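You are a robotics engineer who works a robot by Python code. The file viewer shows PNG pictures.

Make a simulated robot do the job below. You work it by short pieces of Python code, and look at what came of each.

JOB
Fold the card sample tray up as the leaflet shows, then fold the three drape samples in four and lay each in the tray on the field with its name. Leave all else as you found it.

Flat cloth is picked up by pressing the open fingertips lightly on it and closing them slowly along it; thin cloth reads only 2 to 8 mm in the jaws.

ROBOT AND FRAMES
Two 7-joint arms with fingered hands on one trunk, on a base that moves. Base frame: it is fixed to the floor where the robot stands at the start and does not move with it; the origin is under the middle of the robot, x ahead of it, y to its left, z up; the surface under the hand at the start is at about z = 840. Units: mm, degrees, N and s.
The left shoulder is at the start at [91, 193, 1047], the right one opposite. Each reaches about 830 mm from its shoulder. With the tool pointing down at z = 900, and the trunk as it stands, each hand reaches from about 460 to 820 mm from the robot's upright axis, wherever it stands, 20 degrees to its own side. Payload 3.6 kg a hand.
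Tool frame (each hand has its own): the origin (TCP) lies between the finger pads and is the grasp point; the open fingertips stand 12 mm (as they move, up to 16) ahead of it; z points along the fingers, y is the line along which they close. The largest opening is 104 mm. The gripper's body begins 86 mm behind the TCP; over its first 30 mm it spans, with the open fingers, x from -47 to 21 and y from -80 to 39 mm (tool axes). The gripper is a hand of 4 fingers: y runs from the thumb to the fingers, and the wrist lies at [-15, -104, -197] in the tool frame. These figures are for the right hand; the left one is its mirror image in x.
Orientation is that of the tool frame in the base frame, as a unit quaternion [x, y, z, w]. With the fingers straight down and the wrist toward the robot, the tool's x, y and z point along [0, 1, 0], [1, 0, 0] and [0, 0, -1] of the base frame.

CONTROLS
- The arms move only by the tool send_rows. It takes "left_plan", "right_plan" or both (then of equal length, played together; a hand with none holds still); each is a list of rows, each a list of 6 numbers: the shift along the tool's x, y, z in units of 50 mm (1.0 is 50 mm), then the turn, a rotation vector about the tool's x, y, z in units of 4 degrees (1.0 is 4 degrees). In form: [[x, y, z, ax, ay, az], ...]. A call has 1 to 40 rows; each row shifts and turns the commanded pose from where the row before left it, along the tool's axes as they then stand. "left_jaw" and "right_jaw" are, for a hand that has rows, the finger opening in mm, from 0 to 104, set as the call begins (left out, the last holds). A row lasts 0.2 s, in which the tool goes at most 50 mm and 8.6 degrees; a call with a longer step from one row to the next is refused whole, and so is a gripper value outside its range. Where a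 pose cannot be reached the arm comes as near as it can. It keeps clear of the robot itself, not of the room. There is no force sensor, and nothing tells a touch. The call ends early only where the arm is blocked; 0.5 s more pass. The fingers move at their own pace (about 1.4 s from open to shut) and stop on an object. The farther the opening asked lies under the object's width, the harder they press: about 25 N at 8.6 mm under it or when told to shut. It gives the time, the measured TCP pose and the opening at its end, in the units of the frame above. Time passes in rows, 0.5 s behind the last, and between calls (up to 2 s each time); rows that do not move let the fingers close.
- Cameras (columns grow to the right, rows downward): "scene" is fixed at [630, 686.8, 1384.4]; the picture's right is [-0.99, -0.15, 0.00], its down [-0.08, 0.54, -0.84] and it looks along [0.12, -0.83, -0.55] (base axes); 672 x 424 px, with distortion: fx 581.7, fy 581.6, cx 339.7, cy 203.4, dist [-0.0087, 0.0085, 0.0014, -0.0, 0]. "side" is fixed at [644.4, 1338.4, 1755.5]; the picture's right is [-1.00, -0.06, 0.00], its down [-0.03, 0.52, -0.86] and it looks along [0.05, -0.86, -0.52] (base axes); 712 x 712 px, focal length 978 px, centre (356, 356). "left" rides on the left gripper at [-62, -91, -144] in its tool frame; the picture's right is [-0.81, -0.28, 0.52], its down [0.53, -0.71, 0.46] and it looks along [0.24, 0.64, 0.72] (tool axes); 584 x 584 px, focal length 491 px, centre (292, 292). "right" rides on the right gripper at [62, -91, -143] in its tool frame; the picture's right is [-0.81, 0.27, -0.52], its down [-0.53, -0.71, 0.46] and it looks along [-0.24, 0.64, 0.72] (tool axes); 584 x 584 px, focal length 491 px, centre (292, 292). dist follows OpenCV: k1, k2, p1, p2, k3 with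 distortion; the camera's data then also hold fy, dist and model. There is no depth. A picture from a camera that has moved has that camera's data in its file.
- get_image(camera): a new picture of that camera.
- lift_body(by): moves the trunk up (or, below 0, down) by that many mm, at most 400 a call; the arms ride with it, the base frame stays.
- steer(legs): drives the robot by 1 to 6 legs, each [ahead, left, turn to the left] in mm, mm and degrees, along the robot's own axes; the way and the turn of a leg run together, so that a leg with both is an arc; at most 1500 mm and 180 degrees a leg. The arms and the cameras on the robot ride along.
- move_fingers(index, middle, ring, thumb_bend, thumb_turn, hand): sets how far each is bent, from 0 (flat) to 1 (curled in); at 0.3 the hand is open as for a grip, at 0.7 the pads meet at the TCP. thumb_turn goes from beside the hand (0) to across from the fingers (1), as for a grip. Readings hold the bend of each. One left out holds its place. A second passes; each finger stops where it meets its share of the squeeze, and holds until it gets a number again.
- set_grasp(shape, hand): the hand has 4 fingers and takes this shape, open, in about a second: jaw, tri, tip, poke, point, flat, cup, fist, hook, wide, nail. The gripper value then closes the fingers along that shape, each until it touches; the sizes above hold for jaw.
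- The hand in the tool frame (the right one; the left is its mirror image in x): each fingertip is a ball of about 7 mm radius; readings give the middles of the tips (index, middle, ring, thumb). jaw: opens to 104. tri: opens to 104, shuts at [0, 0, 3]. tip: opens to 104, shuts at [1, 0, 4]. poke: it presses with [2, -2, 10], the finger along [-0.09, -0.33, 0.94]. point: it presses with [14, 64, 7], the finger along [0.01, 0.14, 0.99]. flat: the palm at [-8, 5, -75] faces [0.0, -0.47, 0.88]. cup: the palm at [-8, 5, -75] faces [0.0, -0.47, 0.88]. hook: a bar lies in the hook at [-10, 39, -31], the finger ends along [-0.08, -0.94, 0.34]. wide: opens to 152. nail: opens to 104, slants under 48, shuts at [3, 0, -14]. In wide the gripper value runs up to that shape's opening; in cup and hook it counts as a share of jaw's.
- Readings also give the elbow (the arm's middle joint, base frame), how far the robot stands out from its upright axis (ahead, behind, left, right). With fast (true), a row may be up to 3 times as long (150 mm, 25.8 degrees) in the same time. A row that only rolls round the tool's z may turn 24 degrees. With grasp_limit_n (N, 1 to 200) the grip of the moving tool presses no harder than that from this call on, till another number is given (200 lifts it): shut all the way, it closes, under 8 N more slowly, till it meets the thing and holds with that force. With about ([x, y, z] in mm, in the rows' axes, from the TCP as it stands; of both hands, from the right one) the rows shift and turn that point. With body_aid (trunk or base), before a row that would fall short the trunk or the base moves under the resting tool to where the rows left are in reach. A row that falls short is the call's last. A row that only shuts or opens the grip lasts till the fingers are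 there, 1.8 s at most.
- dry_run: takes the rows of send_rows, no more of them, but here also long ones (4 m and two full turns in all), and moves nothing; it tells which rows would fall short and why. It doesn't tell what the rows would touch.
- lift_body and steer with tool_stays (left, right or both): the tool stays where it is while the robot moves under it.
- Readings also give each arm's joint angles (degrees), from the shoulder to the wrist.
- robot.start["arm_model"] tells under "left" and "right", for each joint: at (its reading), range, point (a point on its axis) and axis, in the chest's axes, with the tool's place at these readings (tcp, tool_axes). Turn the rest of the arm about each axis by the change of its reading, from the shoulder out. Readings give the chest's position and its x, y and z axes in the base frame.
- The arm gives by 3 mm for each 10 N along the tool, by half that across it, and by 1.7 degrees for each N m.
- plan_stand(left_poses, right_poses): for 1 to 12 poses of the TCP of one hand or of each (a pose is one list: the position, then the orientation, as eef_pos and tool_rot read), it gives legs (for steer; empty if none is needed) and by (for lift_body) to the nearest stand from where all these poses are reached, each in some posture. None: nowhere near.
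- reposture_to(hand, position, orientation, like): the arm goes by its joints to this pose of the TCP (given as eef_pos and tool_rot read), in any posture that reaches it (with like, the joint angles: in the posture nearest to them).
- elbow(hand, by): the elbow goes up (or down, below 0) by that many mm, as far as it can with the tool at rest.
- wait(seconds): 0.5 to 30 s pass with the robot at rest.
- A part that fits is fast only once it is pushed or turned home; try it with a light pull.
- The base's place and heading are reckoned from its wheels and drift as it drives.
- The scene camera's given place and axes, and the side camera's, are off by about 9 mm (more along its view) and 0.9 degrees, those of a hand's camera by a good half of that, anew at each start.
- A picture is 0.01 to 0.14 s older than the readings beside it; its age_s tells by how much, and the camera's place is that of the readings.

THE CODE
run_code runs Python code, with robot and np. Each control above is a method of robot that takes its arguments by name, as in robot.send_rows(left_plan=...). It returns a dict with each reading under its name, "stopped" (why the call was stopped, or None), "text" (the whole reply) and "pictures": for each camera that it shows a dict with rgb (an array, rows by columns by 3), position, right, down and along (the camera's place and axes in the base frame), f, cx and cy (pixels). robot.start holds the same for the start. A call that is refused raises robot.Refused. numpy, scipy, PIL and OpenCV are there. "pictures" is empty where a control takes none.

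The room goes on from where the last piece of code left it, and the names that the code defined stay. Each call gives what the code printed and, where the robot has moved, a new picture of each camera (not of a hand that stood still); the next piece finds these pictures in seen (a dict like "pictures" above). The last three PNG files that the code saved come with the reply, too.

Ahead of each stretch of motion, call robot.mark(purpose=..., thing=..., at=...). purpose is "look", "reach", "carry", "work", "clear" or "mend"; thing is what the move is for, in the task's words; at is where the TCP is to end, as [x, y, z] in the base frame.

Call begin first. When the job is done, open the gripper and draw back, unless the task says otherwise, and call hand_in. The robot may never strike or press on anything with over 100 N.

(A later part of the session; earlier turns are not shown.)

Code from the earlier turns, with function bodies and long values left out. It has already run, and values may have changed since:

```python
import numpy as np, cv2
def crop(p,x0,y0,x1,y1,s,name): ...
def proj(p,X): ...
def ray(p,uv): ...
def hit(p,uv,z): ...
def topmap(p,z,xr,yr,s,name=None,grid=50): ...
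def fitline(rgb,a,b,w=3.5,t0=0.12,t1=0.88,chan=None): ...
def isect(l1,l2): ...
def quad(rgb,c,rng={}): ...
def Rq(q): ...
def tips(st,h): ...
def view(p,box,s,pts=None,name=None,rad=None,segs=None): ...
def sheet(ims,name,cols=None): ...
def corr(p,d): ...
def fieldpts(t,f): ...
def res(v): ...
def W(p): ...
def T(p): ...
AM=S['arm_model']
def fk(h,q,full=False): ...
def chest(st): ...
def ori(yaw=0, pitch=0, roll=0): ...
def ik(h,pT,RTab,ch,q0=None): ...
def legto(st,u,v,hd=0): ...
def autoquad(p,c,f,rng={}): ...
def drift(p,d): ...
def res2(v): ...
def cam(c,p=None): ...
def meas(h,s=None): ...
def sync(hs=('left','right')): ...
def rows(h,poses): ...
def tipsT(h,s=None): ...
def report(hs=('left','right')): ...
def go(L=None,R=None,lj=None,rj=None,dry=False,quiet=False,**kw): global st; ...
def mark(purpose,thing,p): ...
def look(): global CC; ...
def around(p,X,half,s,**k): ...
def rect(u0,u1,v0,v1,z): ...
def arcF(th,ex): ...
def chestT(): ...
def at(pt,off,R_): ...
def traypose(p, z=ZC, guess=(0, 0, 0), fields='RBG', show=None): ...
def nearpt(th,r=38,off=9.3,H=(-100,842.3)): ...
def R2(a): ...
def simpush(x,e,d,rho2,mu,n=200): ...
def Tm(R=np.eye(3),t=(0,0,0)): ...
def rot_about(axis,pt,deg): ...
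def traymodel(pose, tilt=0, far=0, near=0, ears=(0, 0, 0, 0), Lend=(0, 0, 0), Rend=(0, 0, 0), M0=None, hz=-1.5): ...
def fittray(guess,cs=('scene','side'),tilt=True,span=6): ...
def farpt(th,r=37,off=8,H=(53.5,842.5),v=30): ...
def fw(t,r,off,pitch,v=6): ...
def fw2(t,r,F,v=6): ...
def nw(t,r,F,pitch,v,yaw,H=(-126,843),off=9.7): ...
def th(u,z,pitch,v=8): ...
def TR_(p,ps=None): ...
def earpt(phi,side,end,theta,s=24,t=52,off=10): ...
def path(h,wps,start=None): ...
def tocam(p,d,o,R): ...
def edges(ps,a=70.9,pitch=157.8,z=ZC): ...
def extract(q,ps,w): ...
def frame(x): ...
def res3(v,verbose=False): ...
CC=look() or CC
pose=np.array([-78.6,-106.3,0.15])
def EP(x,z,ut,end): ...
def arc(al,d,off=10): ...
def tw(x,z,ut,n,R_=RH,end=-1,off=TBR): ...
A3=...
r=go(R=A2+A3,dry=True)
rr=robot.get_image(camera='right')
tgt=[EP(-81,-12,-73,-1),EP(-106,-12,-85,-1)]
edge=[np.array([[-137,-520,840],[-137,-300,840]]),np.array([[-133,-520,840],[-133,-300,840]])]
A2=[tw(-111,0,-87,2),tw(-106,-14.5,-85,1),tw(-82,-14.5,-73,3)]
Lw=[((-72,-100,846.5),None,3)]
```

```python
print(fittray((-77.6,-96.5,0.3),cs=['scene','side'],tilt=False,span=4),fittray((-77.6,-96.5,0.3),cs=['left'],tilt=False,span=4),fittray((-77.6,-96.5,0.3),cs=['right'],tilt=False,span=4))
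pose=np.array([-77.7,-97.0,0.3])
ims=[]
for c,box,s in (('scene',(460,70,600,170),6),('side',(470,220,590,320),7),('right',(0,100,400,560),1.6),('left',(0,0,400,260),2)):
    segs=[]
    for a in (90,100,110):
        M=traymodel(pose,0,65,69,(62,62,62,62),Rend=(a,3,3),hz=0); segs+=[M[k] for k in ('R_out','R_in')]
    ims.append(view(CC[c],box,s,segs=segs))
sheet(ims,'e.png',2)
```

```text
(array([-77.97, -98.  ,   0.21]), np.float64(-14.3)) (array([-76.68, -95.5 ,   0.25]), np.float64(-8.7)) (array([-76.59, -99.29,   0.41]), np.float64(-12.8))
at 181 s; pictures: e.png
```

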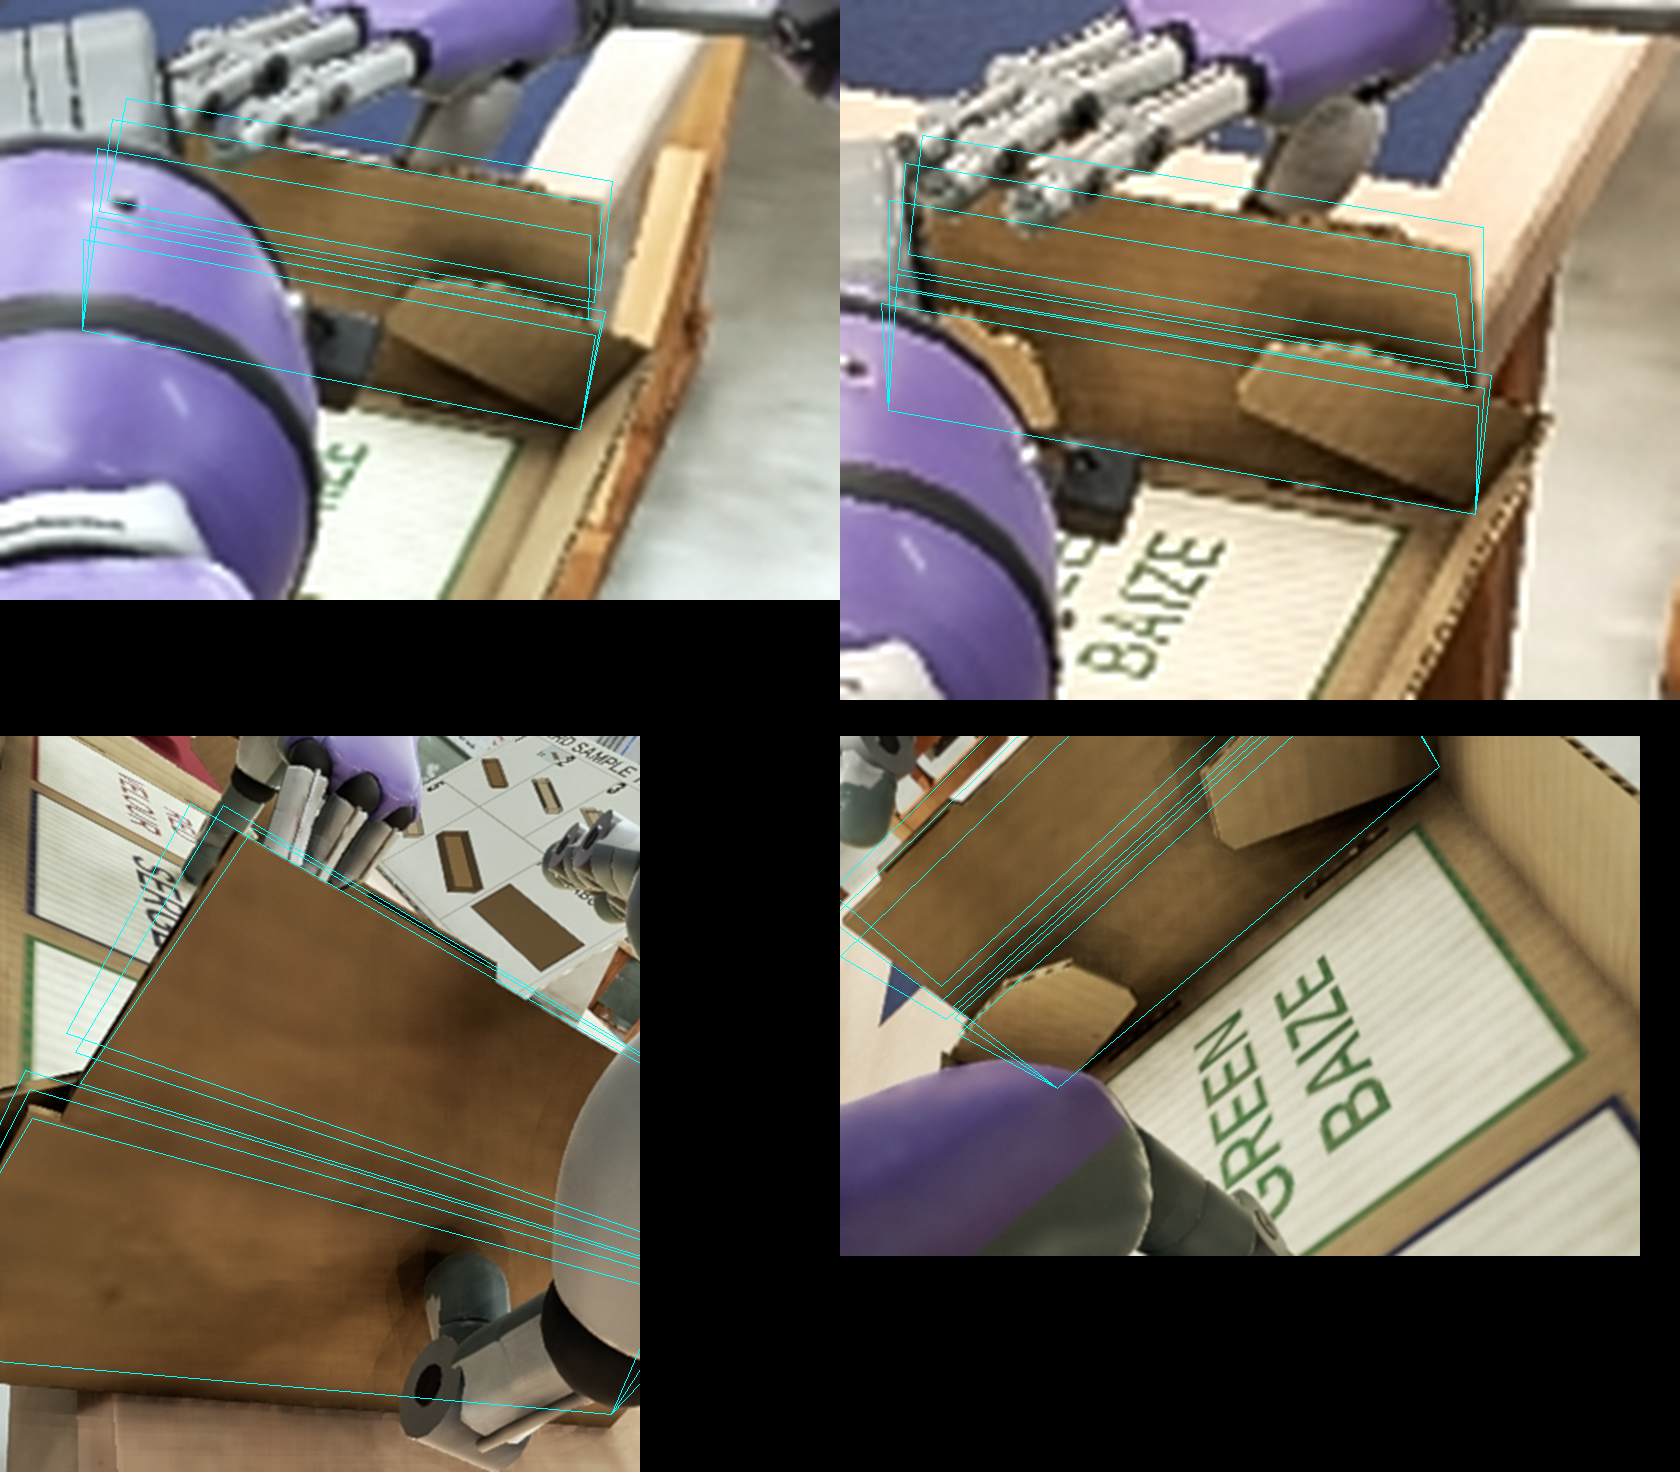

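```python
B1=[tw(*arc(85,35),-3,2),tw(*arc(68,37),-3,2),tw(*arc(52,42),-3,2),tw(-66,38,-3,2),tw(-80,70,-3,2),tw(-72,112,-3,2,ori(70,-25))]
r=go(R=B1,dry=True)
if 'every row' in r['text']:
    mark('clear','card sample tray: right end wall',B1[-1][0])
    go(R=B1)
    st=robot.set_grasp(shape='jaw',hand='right')
    report()
    look()
    pose,sc=fittray(pose,cs=['scene','side'],tilt=False,span=6); print(pose,sc)
    ims=[]
    for c,box,s in (('scene',(460,60,600,160),6),('side',(470,210,590,310),7),('right',(0,0,584,584),1.3),('left',(0,0,400,260),2)):
        M=traymodel(pose,0,65,69,(62,62,62,62),Rend=(52,3,3),hz=0); segs=[M[k] for k in ('R_out','R_in','farear-1','nearear-1')]
        ims.append(view(CC[c],box,s,segs=segs))
    sheet(ims,'e.png',2)
```

```text
right rows 12 max step [20.   5.6]
every row is in reach
right fingertips at the last pose, as now bent (base frame): [[470.0, -432.0, 1013.0], [493.0, -438.0, 1012.0], [504.0, -458.0, 1014.0], [409.0, -525.0, 954.0]]
t 186.8 stopped None
right pos [ -66.  -384.4  956.1] err [ 1.2 -0.   1.7] rot err [-0.1  0.2 -0.1] open 109.4 q [87.4, 65.0, -19.3, 68.5, 122.2, -96.0, -64.7]
   tips [[-50.3, -309.9, 1014.3], [-26.5, -307.0, 1013.2], [-9.5, -322.1, 1015.0], [-79.1, -417.1, 956.6]] tool [[11.0, 92.9, -21.0], [-10.4, 102.3, -15.5], [-31.5, 95.5, -20.7], [1.1, -31.7, -15.3]]
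>> right joints allow a turn about the tool's z of: [250.0, -30.0]
t 188.1 stopped None
left pos [ -72.9 -102.1  852.3] err [-0.9 -2.1  5.8] rot err [-1.  -0.4  0.1] open 85.1 q [116.5, 17.7, -77.2, 88.1, 94.7, -64.1, -23.1]
   tips [[-73.1, -151.3, 849.2], [-64.7, -96.8, 899.6], [-48.5, -94.5, 908.7], [-75.8, -46.5, 850.7]] tool [[-0.3, 49.1, 3.9], [8.6, -4.5, -47.3], [24.8, -6.6, -56.3], [-2.8, -55.6, 0.6]]
right pos [ -66.6 -385.3  955.7] err [ 0.7 -0.8  1.3] rot err [-0.1  0.2 -0.1] open 96.6 q [87.5, 65.0, -19.3, 68.4, 122.2, -96.1, -64.8]
   tips [[-53.4, -332.2, 978.8], [-37.0, -335.9, 977.6], [-21.1, -342.3, 982.8], [-83.9, -433.2, 929.9]] tool [[5.9, 59.0, 1.9], [-10.8, 60.5, 3.9], [-27.9, 62.2, -1.1], [-0.2, -57.1, 2.0]]
[-78.05 -97.99   0.18] -14.1
at 191 s; pictures: scene, right, side, e.png
```

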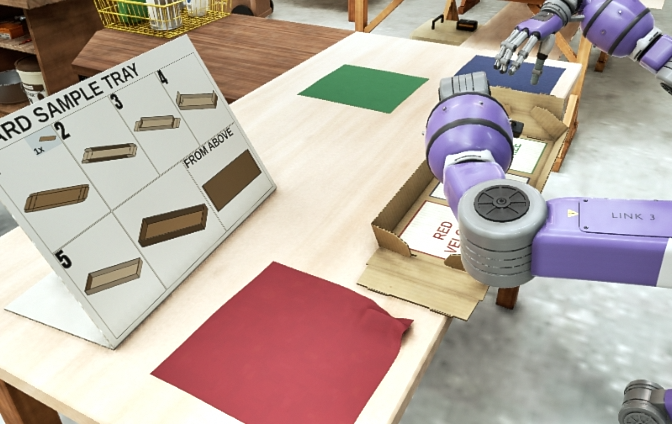

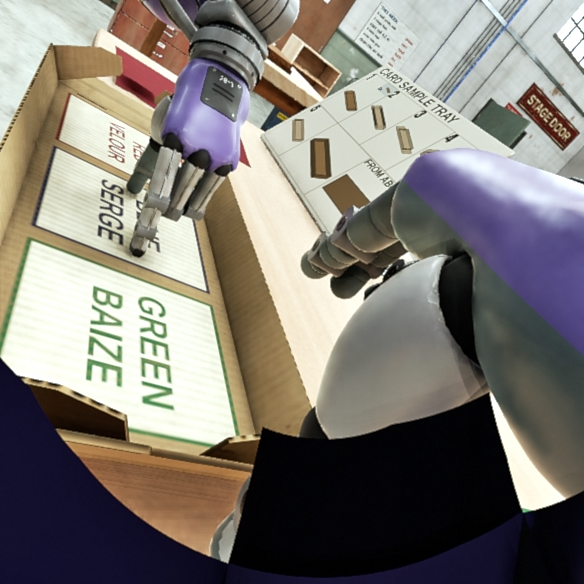

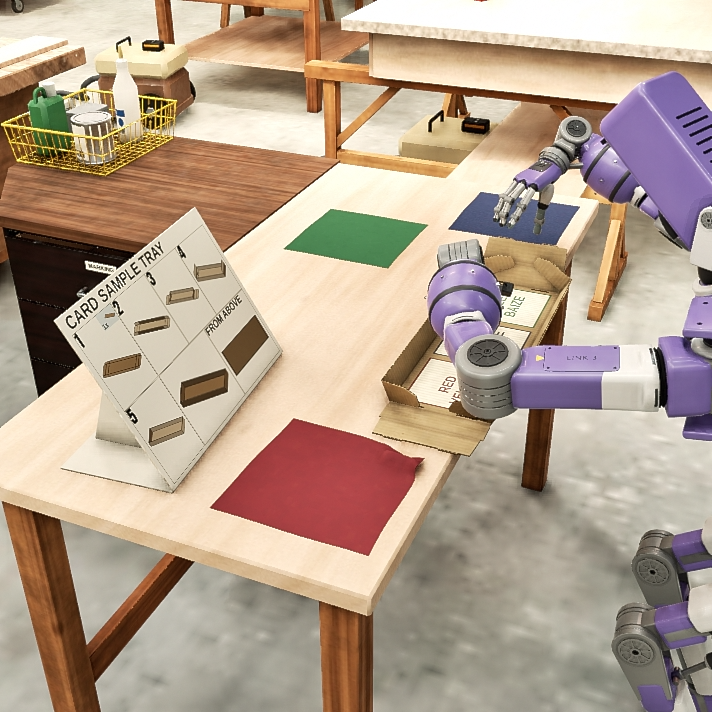

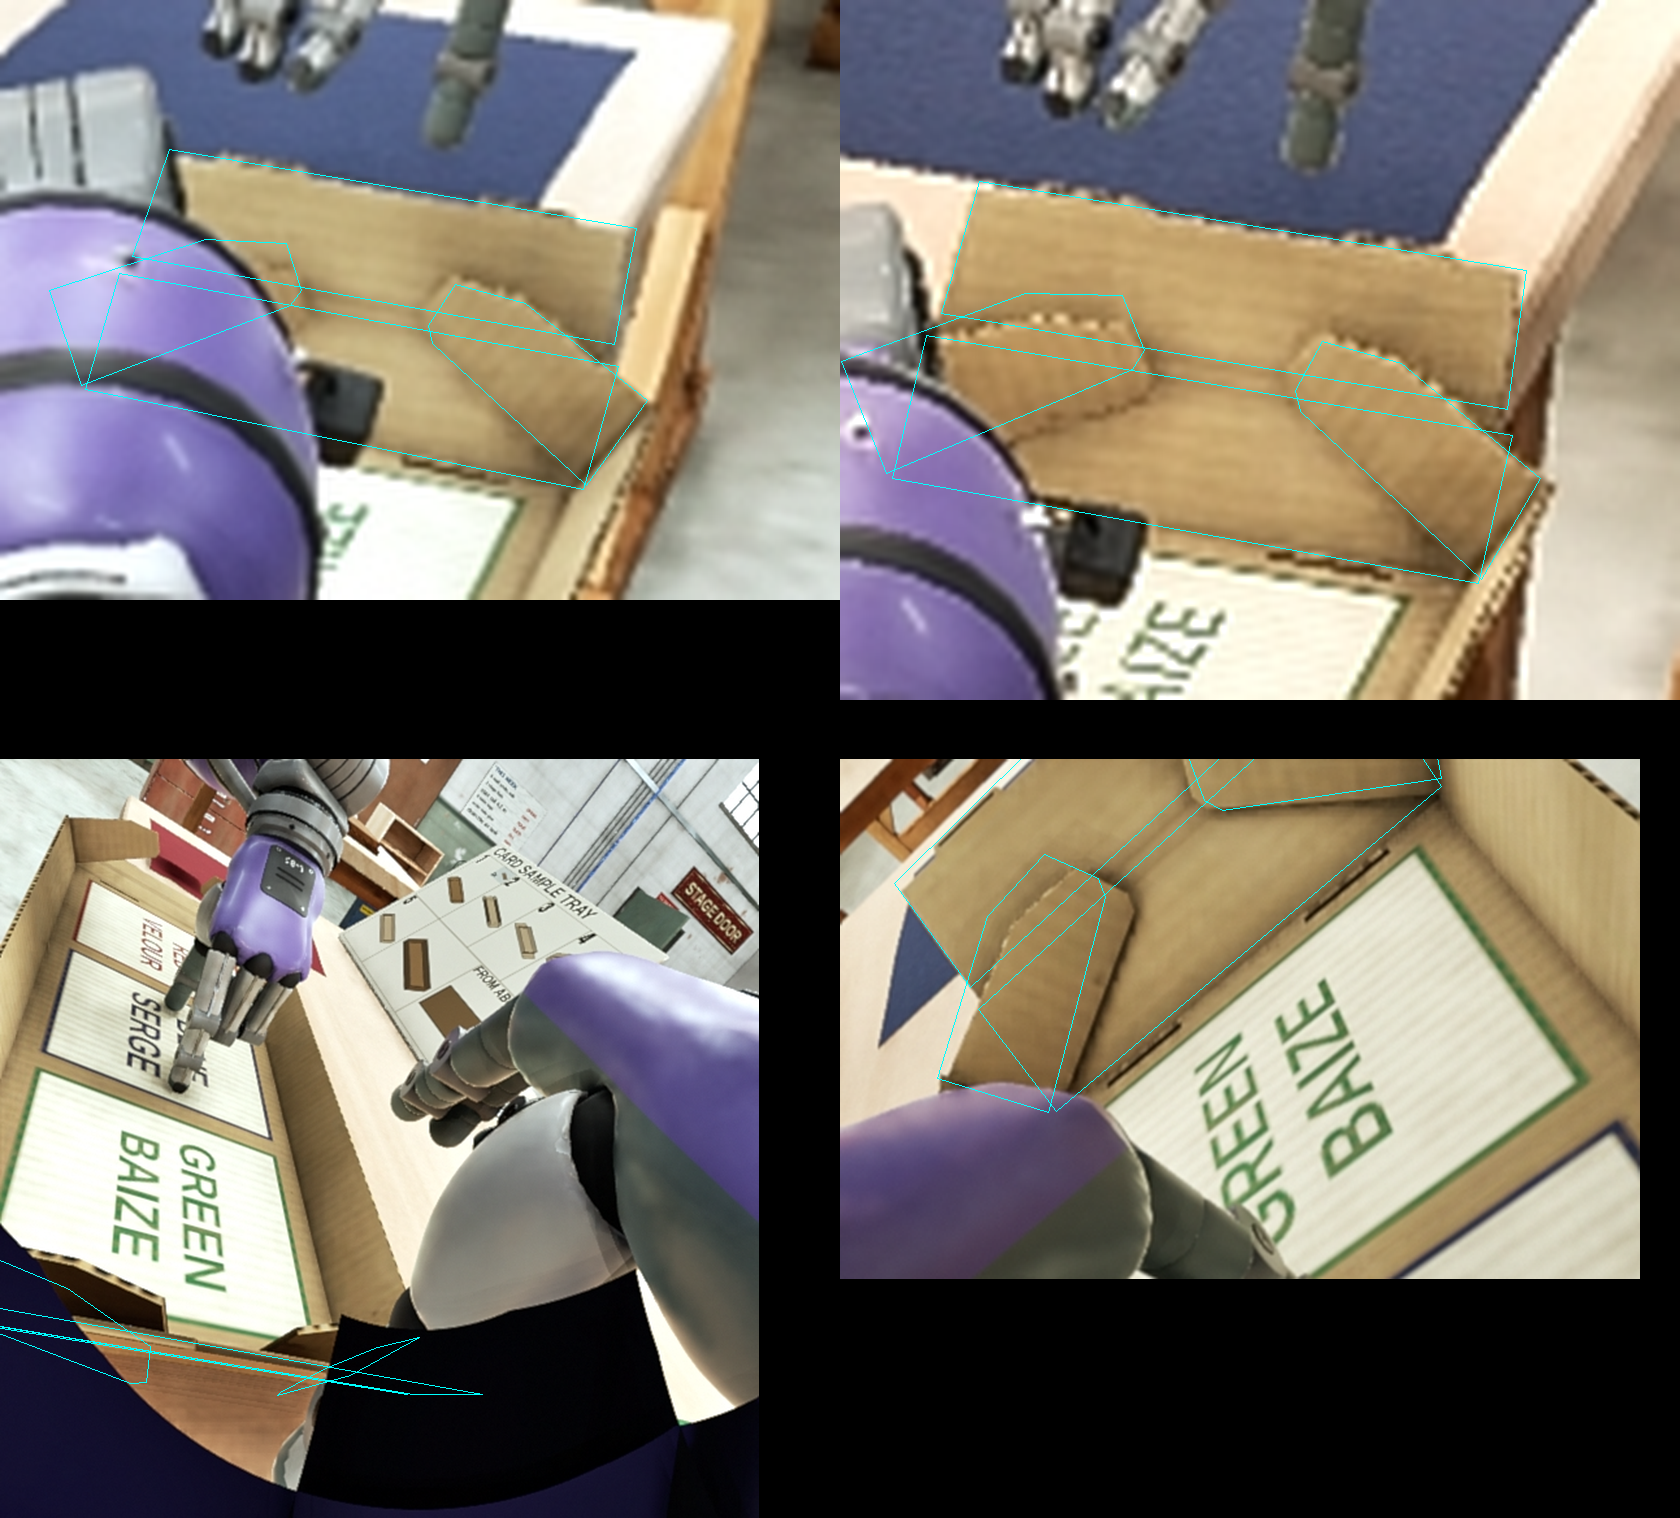

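```python
pose=np.array([-77.8,-98.0,0.2])
TBL=np.array([-0.5,-30.3,-14.8]); LH=ori(-65,-35)
def twl(x,z,ut,n,R_=LH): return (at(EP(x,z,ut,1),TBL,R_),R_,n)
L1=[((-72,-100,857),ori(-90,0),2),((-74,-92,915),None,2)]
L2=[((-105,80,950),ori(-78,-17),4),twl(-108,85,-88,4),twl(-112,42,-88,2)]
R1=[((-68,-330,975),ori(70,-18),4)]
R2=[((-70,-190,950),ori(72,-4),4),((-70,-128,885),ori(72,0),3),((-70,-125,857),None,2),((-70,-125,845),None,3)]
r=go(L=L1+L2,R=R1+R2,dry=True)
if 'every row' in r['text']:
    mark('reach','card sample tray: left end flap',L2[-1][0])
    go(L=L1,R=R1,quiet=True)
    go(L=L2,R=R2,lj=46)
    st=robot.move_fingers(index=0.03,middle=0.03,ring=0.03,hand='left')
```

```text
left rows 16 max step [55.9  5.5]
right rows 16 max step [41.2  3.5]
every row is in reach
left fingertips at the last pose, as now bent (base frame): [[559.0, 67.0, 915.0], [562.0, 140.0, 927.0], [577.0, 149.0, 932.0], [549.0, 154.0, 857.0]]
right fingertips at the last pose, as now bent (base frame): [[546.0, -202.0, 842.0], [560.0, -213.0, 841.0], [574.0, -222.0, 845.0], [478.0, -300.0, 843.0]]
left rows 12 max step [50.4  5.5]
Traceback (most recent call last):
  File "code84", line 13, in <module>
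    go(L=L2,R=R2,lj=46)
    ~~^^^^^^^^^^^^^^^^^
  File "code13", line 48, in go
    st=robot.send_rows(**a)
Refused: row 3 steps farther than a row can; nothing moved
at 196 s; pictures: scene, right, left, side
```

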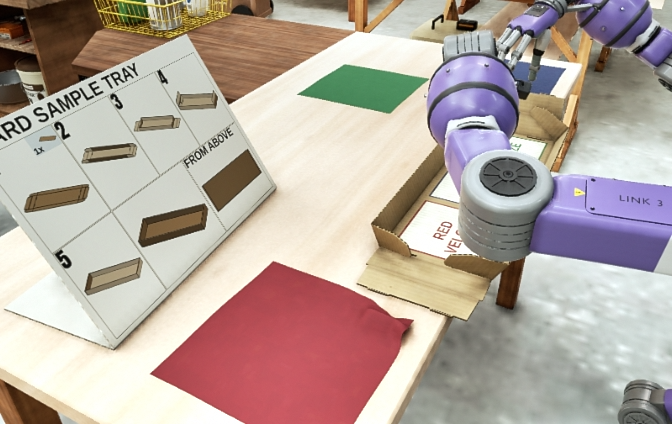

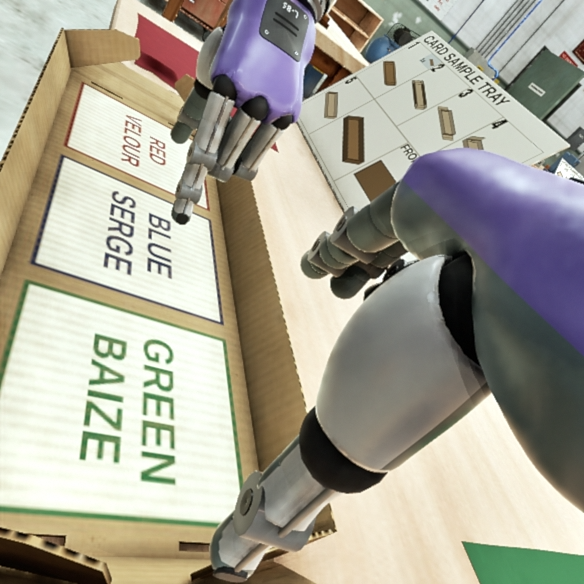

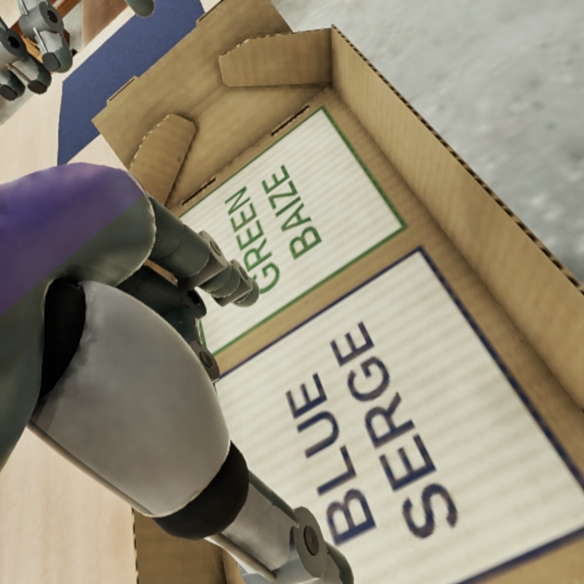

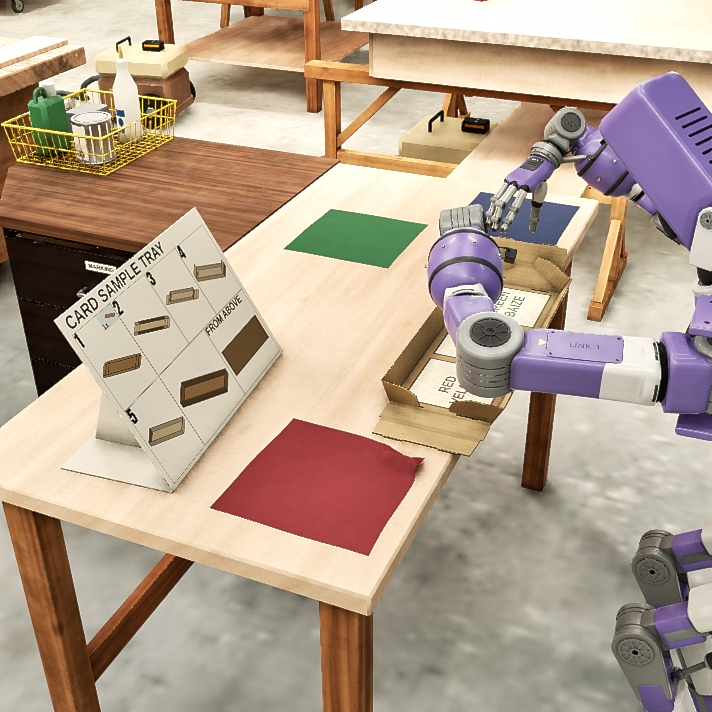

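```python
L2=[((-105,80,950),ori(-78,-17),5),twl(-108,85,-88,4),twl(-112,42,-88,2)]
go(L=L2,R=R2,lj=46)
st=robot.move_fingers(index=0.03,middle=0.03,ring=0.03,hand='left')
```

```text
t 200.8 stopped None
left pos [-153.8  229.2  890.8] err [-1.3 -1.5  0.5] rot err [ 0.1 -0.2 -0.2] open 44.1 q [87.0, 96.7, -64.8, 120.2, 164.7, -38.5, -89.3]
   tips [[-148.1, 213.9, 919.5], [-159.0, 260.7, 927.0], [-147.6, 272.7, 931.8], [-168.4, 259.2, 883.9]] tool [[-1.1, 29.8, -14.2], [8.6, -4.5, -47.3], [24.0, -6.8, -54.7], [-0.7, -31.3, -13.5]]
right pos [ -69.4 -125.   851.8] err [0.6 0.  6.8] rot err [ 0.9 -1.1 -0.1] open 103.2 q [91.9, 47.0, -44.3, 106.9, 87.7, -78.9, -23.6]
   tips [[-56.8, -66.8, 850.8], [-40.2, -71.2, 850.6], [-24.6, -75.7, 853.6], [-88.6, -181.8, 848.9]] tool [[6.1, 59.2, 2.2], [-11.0, 60.1, 2.7], [-27.3, 60.8, -0.1], [0.5, -60.0, 1.6]]
>> left joints allow a turn about the tool's z of: [160.0, -60.0]
>> right joints allow a turn about the tool's z of: [180.0, -150.0]
at 203 s; pictures: scene, right, left, side
```

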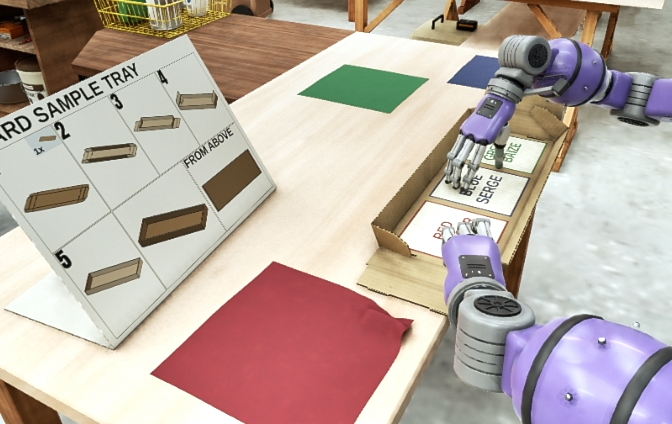

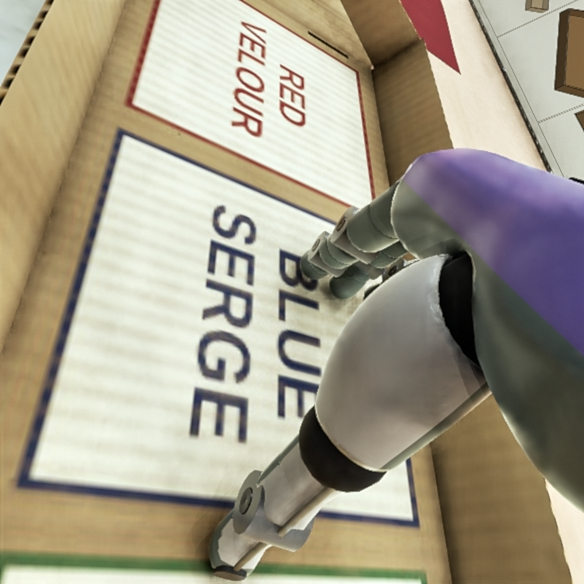

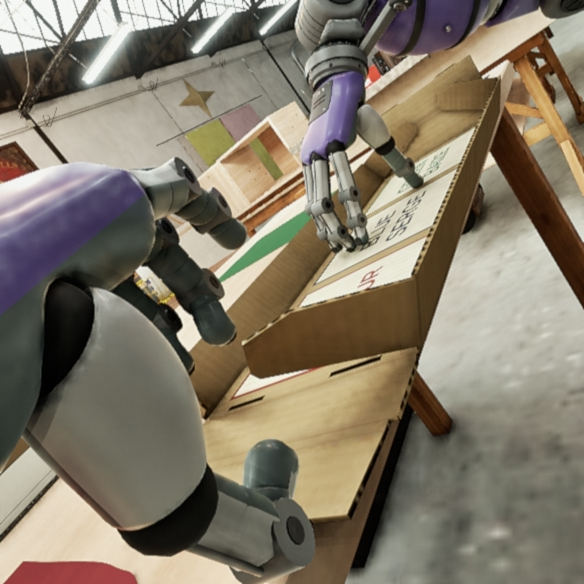

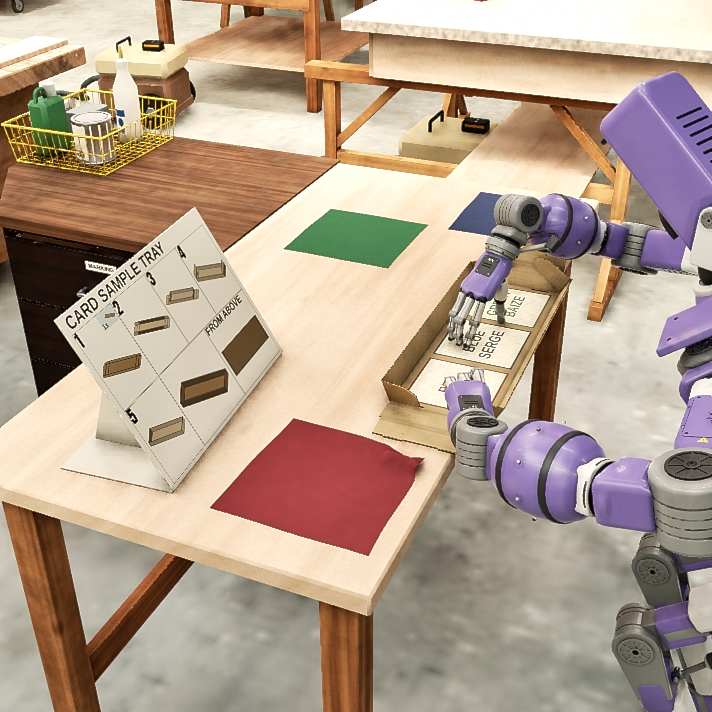

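```python
look()
for cs in (['scene','side'],['left'],['right']): print(fittray(pose,cs=cs,tilt=False,span=4))
bL=np.array([1.0,1.5,0])   # reading offset of the left hand
def twl(x,z,ut,n,R_=LH): return (at(EP(x,z,ut,1),TBL,R_)+bL,R_,n)
C2=[twl(-111,0,-87,2),twl(-106,-14,-85,1),twl(-81,-14,-73,3)]
C3=[twl(*arc(15,77),-73,2),twl(*arc(28,68),-68,2),twl(*arc(40,57),-35,2),twl(*arc(55,45),-8,2),twl(*arc(72,38),-3,2),twl(*arc(90,35),-3,2),twl(*arc(103,35),-3,2),twl(*arc(114,35),-3,2)]
r=go(L=C2+C3,dry=True)
tgt=[EP(-81,-14,-73,1),EP(-106,-14,-85,1)]
edge=[np.array([[-137,300,840],[-137,100,840]]),np.array([[-133,300,840],[-133,100,840]])]
M=traymodel(pose,0,65,69,(62,62,62,62),hz=0)
sheet([view(CC['scene'],(340,180,560,380),4,segs=[M['Lin']]),view(CC['left'],(0,0,584,584),1.4,pts=tgt,rad=7,segs=edge+[M['Lin'],M['Lout']])],'e.png',2)
```

```text
(array([-78.05, -98.03,   0.21]), np.float64(-24.1))
(array([-74.78, -97.5 ,   0.64]), np.float64(-11.4))
(array([-75.6 , -97.88,   0.56]), np.float64(-16.0))
left rows 22 max step [22.  0.]
left hand would fall short: row 5 (row 5: joint 3, 5 at its end (1 is at the shoulder); short by 10.0 mm and 0.0 degrees; another posture of the arm reaches the last pose; with body_aid the robot looks for a place from which the rows are in reach)
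left fingertips at the last pose, as now bent (base frame): [[593.0, -83.0, 935.0], [610.0, -52.0, 911.0], [627.0, -40.0, 911.0], [594.0, 5.0, 878.0]]
at 203 s; pictures: scene, side, e.png
```

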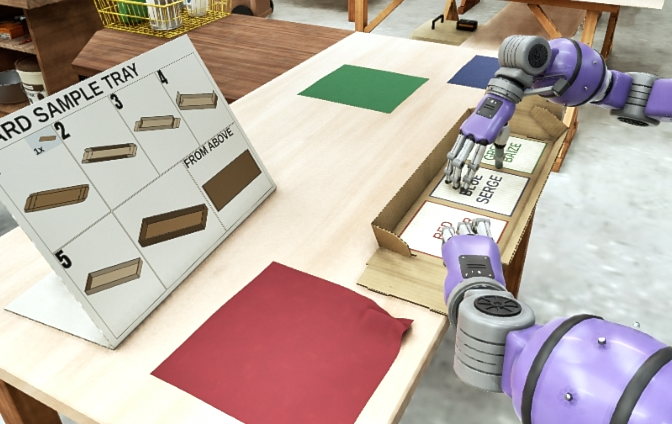

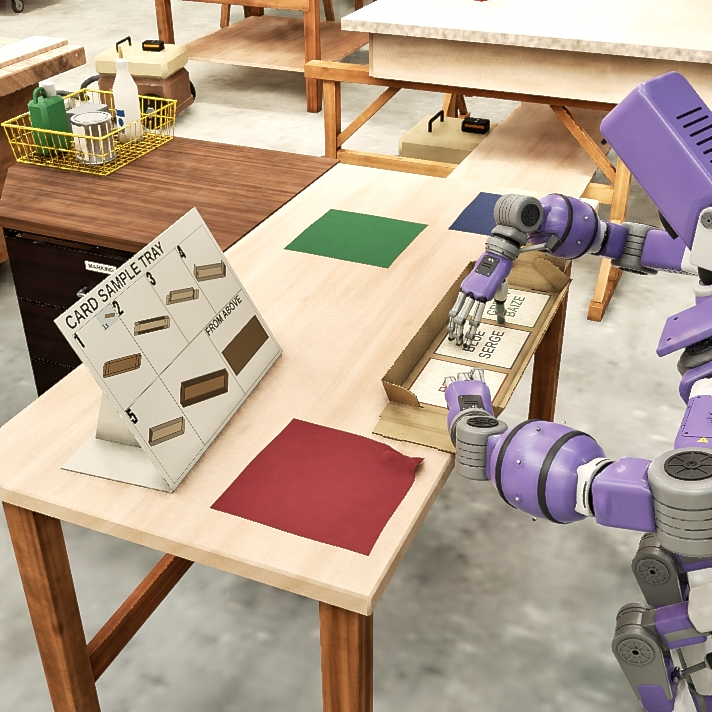

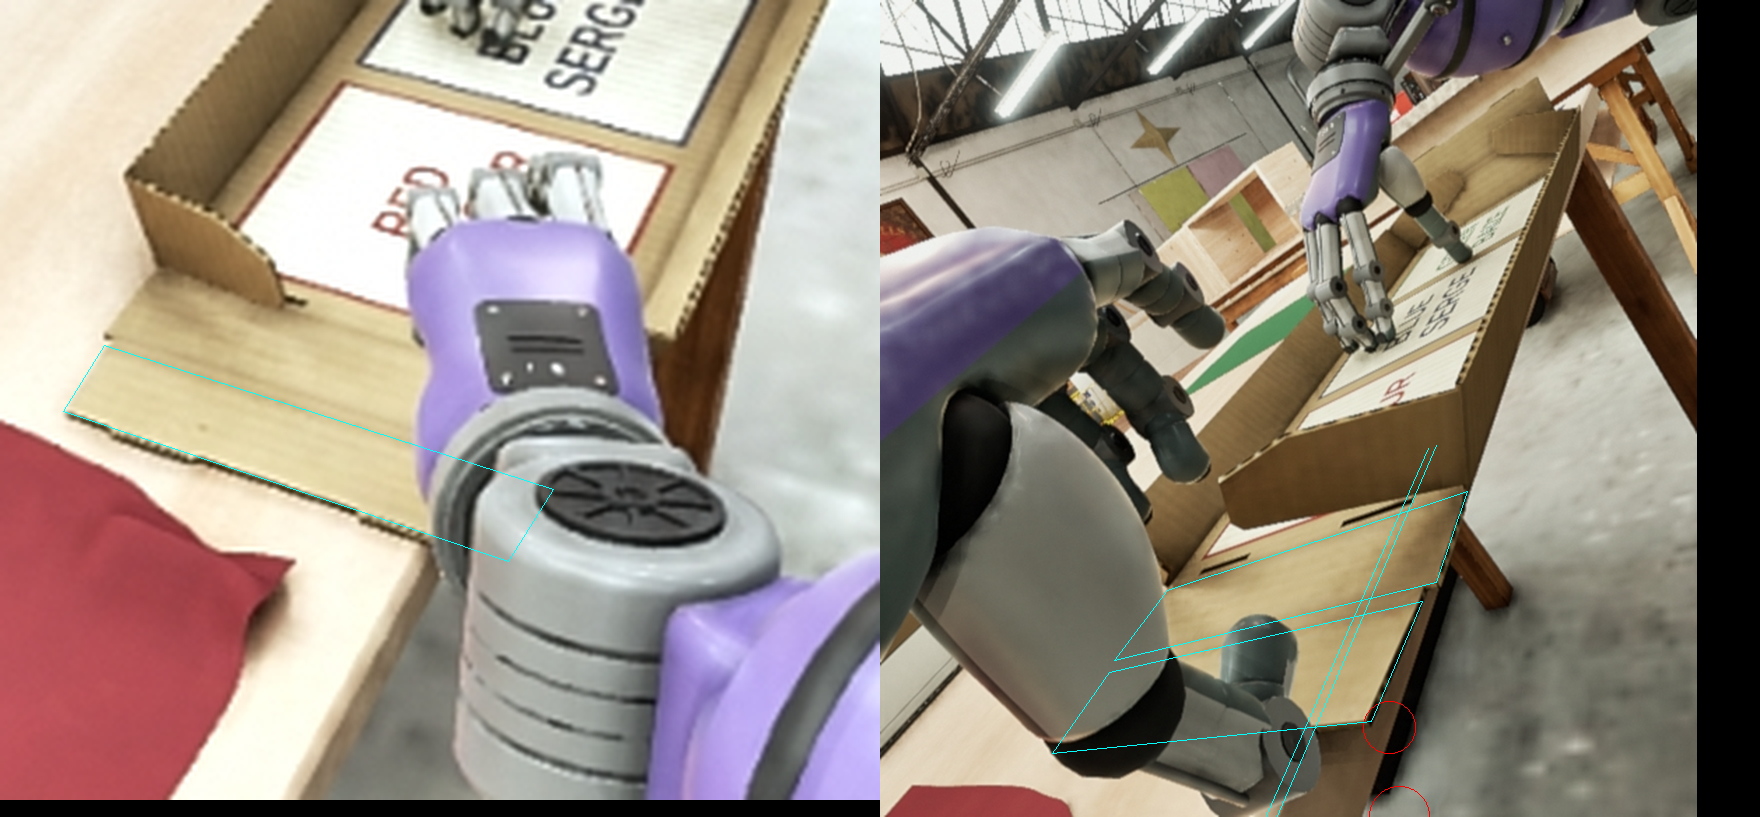

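```python
st=robot.wait(seconds=0.5); report(); print(st['left_bend'],T(st['left_elbow']))
print(AM['left']['range'])
for yw,pt,rl in ((-65,-35,0),(-65,-28,0),(-80,-35,0),(-50,-35,0),(-65,-35,12),(-65,-35,-12)):
    R_=ori(yw,pt,rl); q=np.array(st['left_joint angles']); out=[]
    for w in (twl(-81,-14,-73,3,R_),twl(*arc(114,35),-3,2,R_)):
        q,e,m=ik('left',w[0],w[1],chestT(),q); out.append((q.round().tolist(),round(e,1),round(m)))
    print(yw,pt,rl,out)
```

```text
t 203.3 stopped None
left pos [-150.7  228.6  892.2] err [ 1.9 -2.1  1.9] rot err [ 0.2 -0.1 -0.2] open 98.3 q [86.9, 96.4, -64.6, 119.9, 164.4, -38.7, -89.0]
   tips [[-136.2, 170.1, 950.4], [-124.1, 194.3, 929.1], [-110.7, 211.9, 927.1], [-165.3, 258.7, 885.4]] tool [[-11.2, 81.9, -14.0], [9.9, 55.8, -6.1], [29.4, 46.1, -10.3], [-0.7, -31.3, -13.5]]
right pos [ -69.3 -124.7  852.2] err [0.7 0.3 7.2] rot err [ 1.  -1.2 -0. ] open 97.7 q [91.8, 47.0, -44.2, 106.9, 87.9, -78.8, -23.8]
   tips [[-56.7, -66.5, 851.3], [-41.4, -71.7, 849.9], [-24.5, -75.4, 854.2], [-88.0, -182.6, 849.3]] tool [[6.1, 59.2, 2.2], [-10.1, 59.0, 3.9], [-27.3, 60.8, -0.1], [-0.1, -60.9, 1.4]]
[0.14, 0.34, 0.43, 0.4, 1.0] [-487.18843848  508.29397285 1063.2       ]
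[[-66.0, 170.0], [-23.0, 147.0], [-147.0, 147.0], [2.0, 144.0], [-164.0, 164.0], [-115.0, 115.0], [-172.0, 172.0]]
-65 -35 0 [([25.0, 75.0, -0.0, 118.0, 137.0, -40.0, -72.0], np.float64(0.0), 26), ([62.0, 50.0, -17.0, 114.0, 100.0, -53.0, -36.0], np.float64(0.0), 30)]
-65 -28 0 [([32.0, 76.0, -6.0, 119.0, 125.0, -41.0, -60.0], np.float64(0.0), 25), ([69.0, 52.0, -24.0, 114.0, 95.0, -57.0, -29.0], np.float64(0.0), 30)]
-80 -35 0 [([44.0, 68.0, -12.0, 108.0, 135.0, -61.0, -75.0], np.float64(0.0), 29), ([68.0, 44.0, -17.0, 104.0, 110.0, -70.0, -50.0], np.float64(0.0), 40)]
-50 -35 0 [([131.0, 94.0, -119.0, 127.0, 164.0, -13.0, -93.0], np.float64(0.0), 0), ([153.0, 69.0, -134.0, 124.0, 127.0, 3.0, -39.0], np.float64(0.0), 13)]
-65 -35 12 [([142.0, 93.0, -129.0, 126.0, 164.0, -19.0, -105.0], np.float64(0.1), 0), ([85.0, 72.0, -57.0, 123.0, 96.0, -21.0, -30.0], np.float64(0.0), 21)]
-65 -35 -12 [([44.0, 72.0, -17.0, 109.0, 141.0, -53.0, -69.0], np.float64(0.0), 23), ([65.0, 43.0, -15.0, 105.0, 106.0, -67.0, -37.0], np.float64(0.0), 39)]
at 204 s; pictures: scene, right, left, side
```

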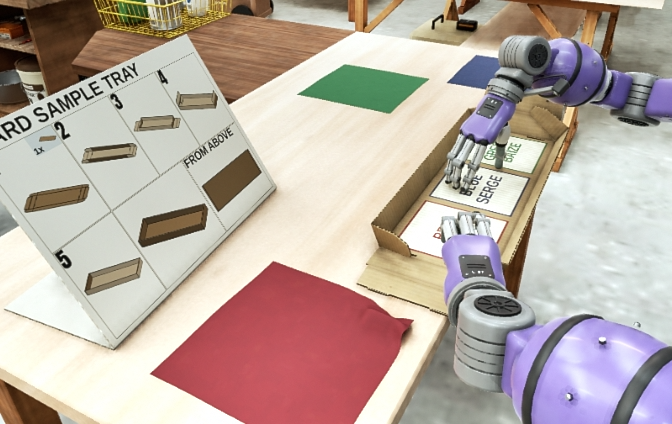

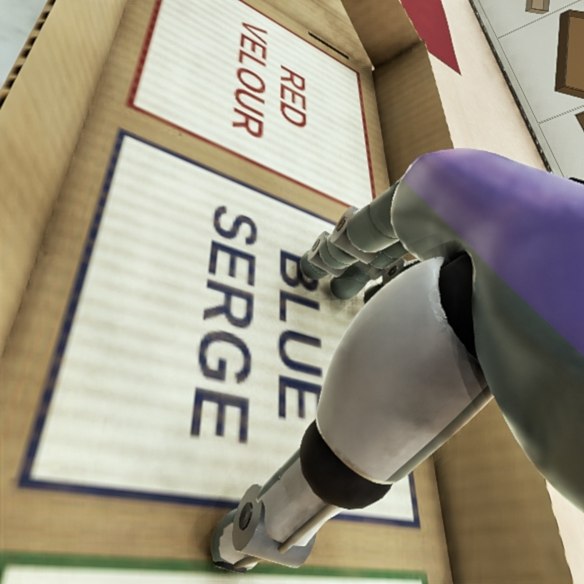

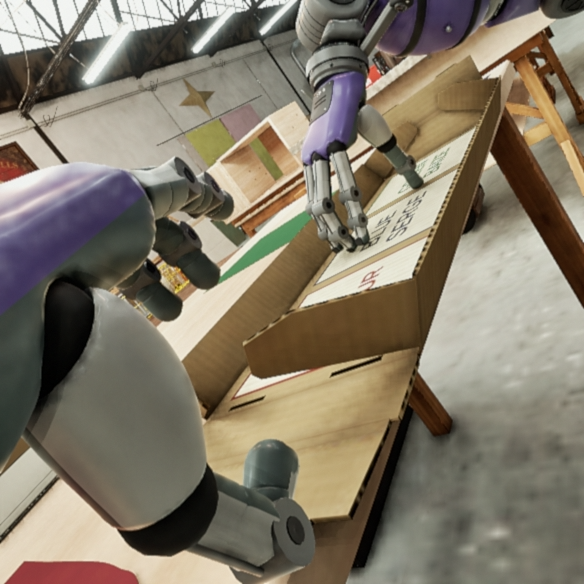

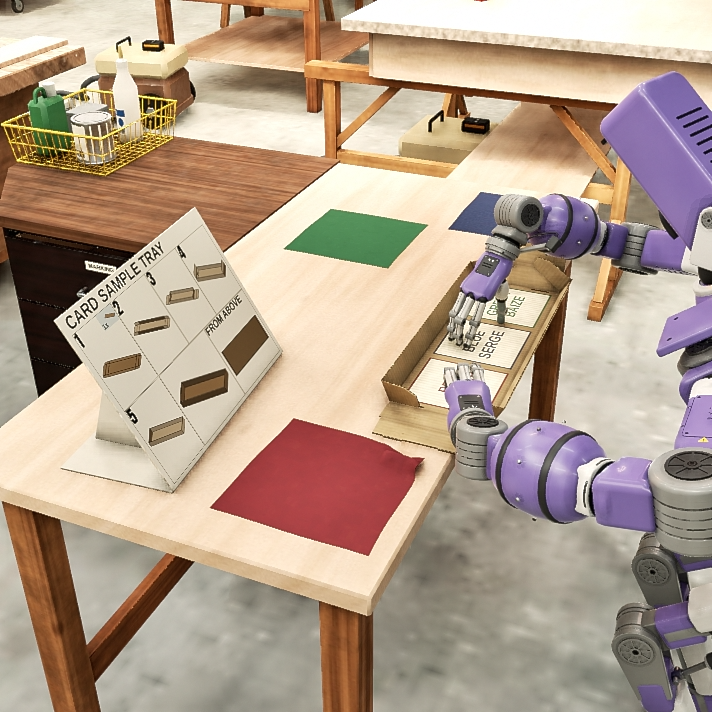

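```python
bL=np.array([-0.3,1.5,0])
def mkC(R_):
    C2=[twl(-111,0,-87,2,R_),twl(-106,-14.5,-85,1,R_),twl(-81,-14.5,-73.5,3,R_)]
    C3=[twl(*arc(15,77),-73,2,R_),twl(*arc(28,68),-68,2,R_),twl(*arc(40,57),-35,2,R_),twl(*arc(55,45),-8,2,R_),twl(*arc(72,38),-3,2,R_),twl(*arc(90,35),-3,2,R_),twl(*arc(103,35),-3,2,R_),twl(*arc(114,35),-3,2,R_)]
    return C2,C3
for yw,pt,rl in ((-65,-30,0),(-72,-33,0),(-72,-30,0),(-68,-33,-8),(-72,-30,-6)):
    C2,C3=mkC(ori(yw,pt,rl)); print(yw,pt,rl); r=go(L=C2+C3,dry=True)
ch=chestT()
for q in ([25,75,0,118,137,-40,-72],st['left_joint angles']):
    pts=fk('left',np.array(q,float),True)[2]; print((ch[0]+ch[1]@pts[3]).round())
```

```text
-65 -30 0
left rows 22 max step [23.4  2.5]
every row is in reach
left fingertips at the last pose, as now bent (base frame): [[592.0, -99.0, 946.0], [615.0, -105.0, 940.0], [635.0, -95.0, 941.0], [593.0, 5.0, 878.0]]
-72 -33 0
left rows 22 max step [22.6  3.6]
every row is in reach
left fingertips at the last pose, as now bent (base frame): [[580.0, -95.0, 951.0], [601.0, -106.0, 951.0], [622.0, -98.0, 952.0], [593.0, 5.0, 878.0]]
-72 -30 0
left rows 22 max step [23.4  4.3]
every row is in reach
left fingertips at the last pose, as now bent (base frame): [[580.0, -99.0, 946.0], [601.0, -110.0, 945.0], [622.0, -102.0, 947.0], [593.0, 5.0, 878.0]]
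-68 -33 -8
left rows 22 max step [22.6  5.1]
every row is in reach
left fingertips at the last pose, as now bent (base frame): [[587.0, -95.0, 952.0], [609.0, -106.0, 949.0], [630.0, -98.0, 948.0], [593.0, 5.0, 878.0]]
-72 -30 -6
left rows 22 max step [23.5  6.2]
every row is in reach
left fingertips at the last pose, as now bent (base frame): [[580.0, -98.0, 947.0], [601.0, -110.0, 944.0], [623.0, -103.0, 944.0], [593.0, 5.0, 878.0]]
[-474.  494.  962.]
[-487.  506. 1062.]
at 208 s; pictures: scene, left, side
```

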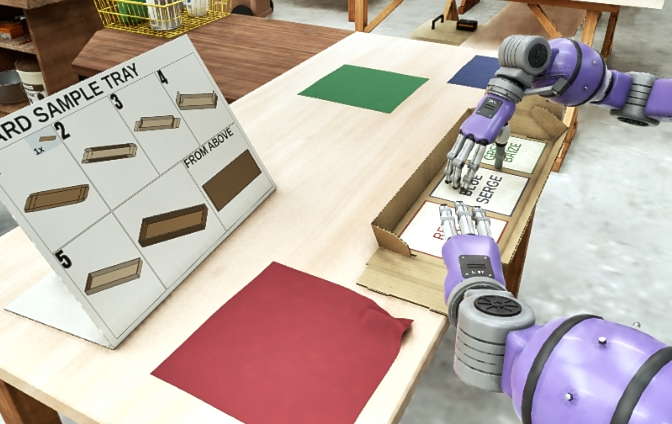

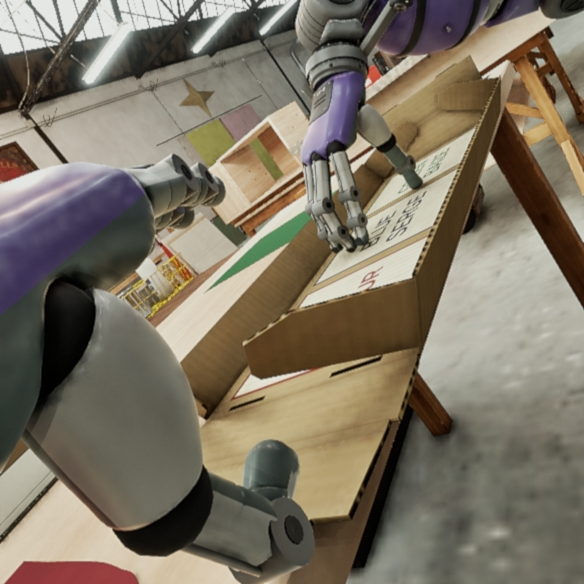

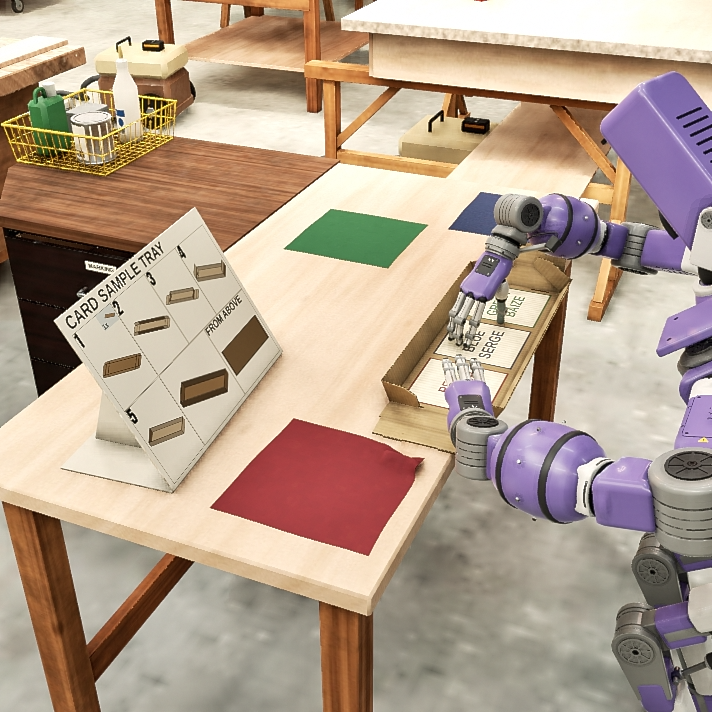

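```python
LH=ori(-72,-33); C2,C3=mkC(LH)
mark('reach','card sample tray: left end flap',C2[-1][0])
go(L=C2,R=[((-70,-125,840.5),None,4)])
mark('work','card sample tray: raise the left end wall',C3[-1][0])
go(L=C3[:2])
```

```text
t 211.1 stopped None
left pos [-143.3  198.9  832.1] err [-1.4 -0.7 -0.5] rot err [ 0.1 -0.  -0.2] open 109.6 q [83.8, 85.1, -66.2, 114.3, 155.3, -40.2, -89.2]
   tips [[-133.4, 131.9, 900.3], [-108.9, 128.6, 900.3], [-92.5, 144.2, 901.0], [-154.2, 230.7, 826.4]] tool [[-10.9, 93.1, -21.0], [11.4, 102.0, -15.2], [31.8, 94.1, -21.1], [-0.7, -31.3, -13.5]]
right pos [ -69.2 -124.6  852.3] err [ 0.8  0.4 11.8] rot err [ 1.1 -1.4  0.1] open 94.2 q [91.8, 46.9, -44.2, 106.8, 87.7, -78.7, -23.9]
   tips [[-56.8, -66.3, 851.5], [-41.4, -71.5, 850.0], [-24.6, -75.1, 854.4], [-87.2, -178.7, 849.5]] tool [[6.1, 59.2, 2.2], [-10.1, 59.0, 3.9], [-27.3, 60.8, -0.1], [0.5, -57.1, 1.4]]
>> left joints allow a turn about the tool's z of: [150.0, -30.0]
>> right joints allow a turn about the tool's z of: [200.0, -160.0]
t 212.7 stopped None
left pos [-135.9  184.3  869.6] err [ 0.5  1.  -0.6] rot err [ 0.2 -0.1 -0.2] open 111.3 q [87.8, 84.4, -63.0, 117.2, 149.8, -39.9, -77.9]
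   tips [[-126.0, 117.3, 937.7], [-101.6, 114.0, 937.8], [-85.2, 129.6, 938.5], [-147.5, 216.2, 864.6]] tool [[-10.9, 93.1, -21.0], [11.4, 102.0, -15.2], [31.8, 94.1, -21.1], [-1.3, -31.2, -14.2]]
>> left joints allow a turn about the tool's z of: [160.0, -30.0]
at 213 s; pictures: scene, left, side
```

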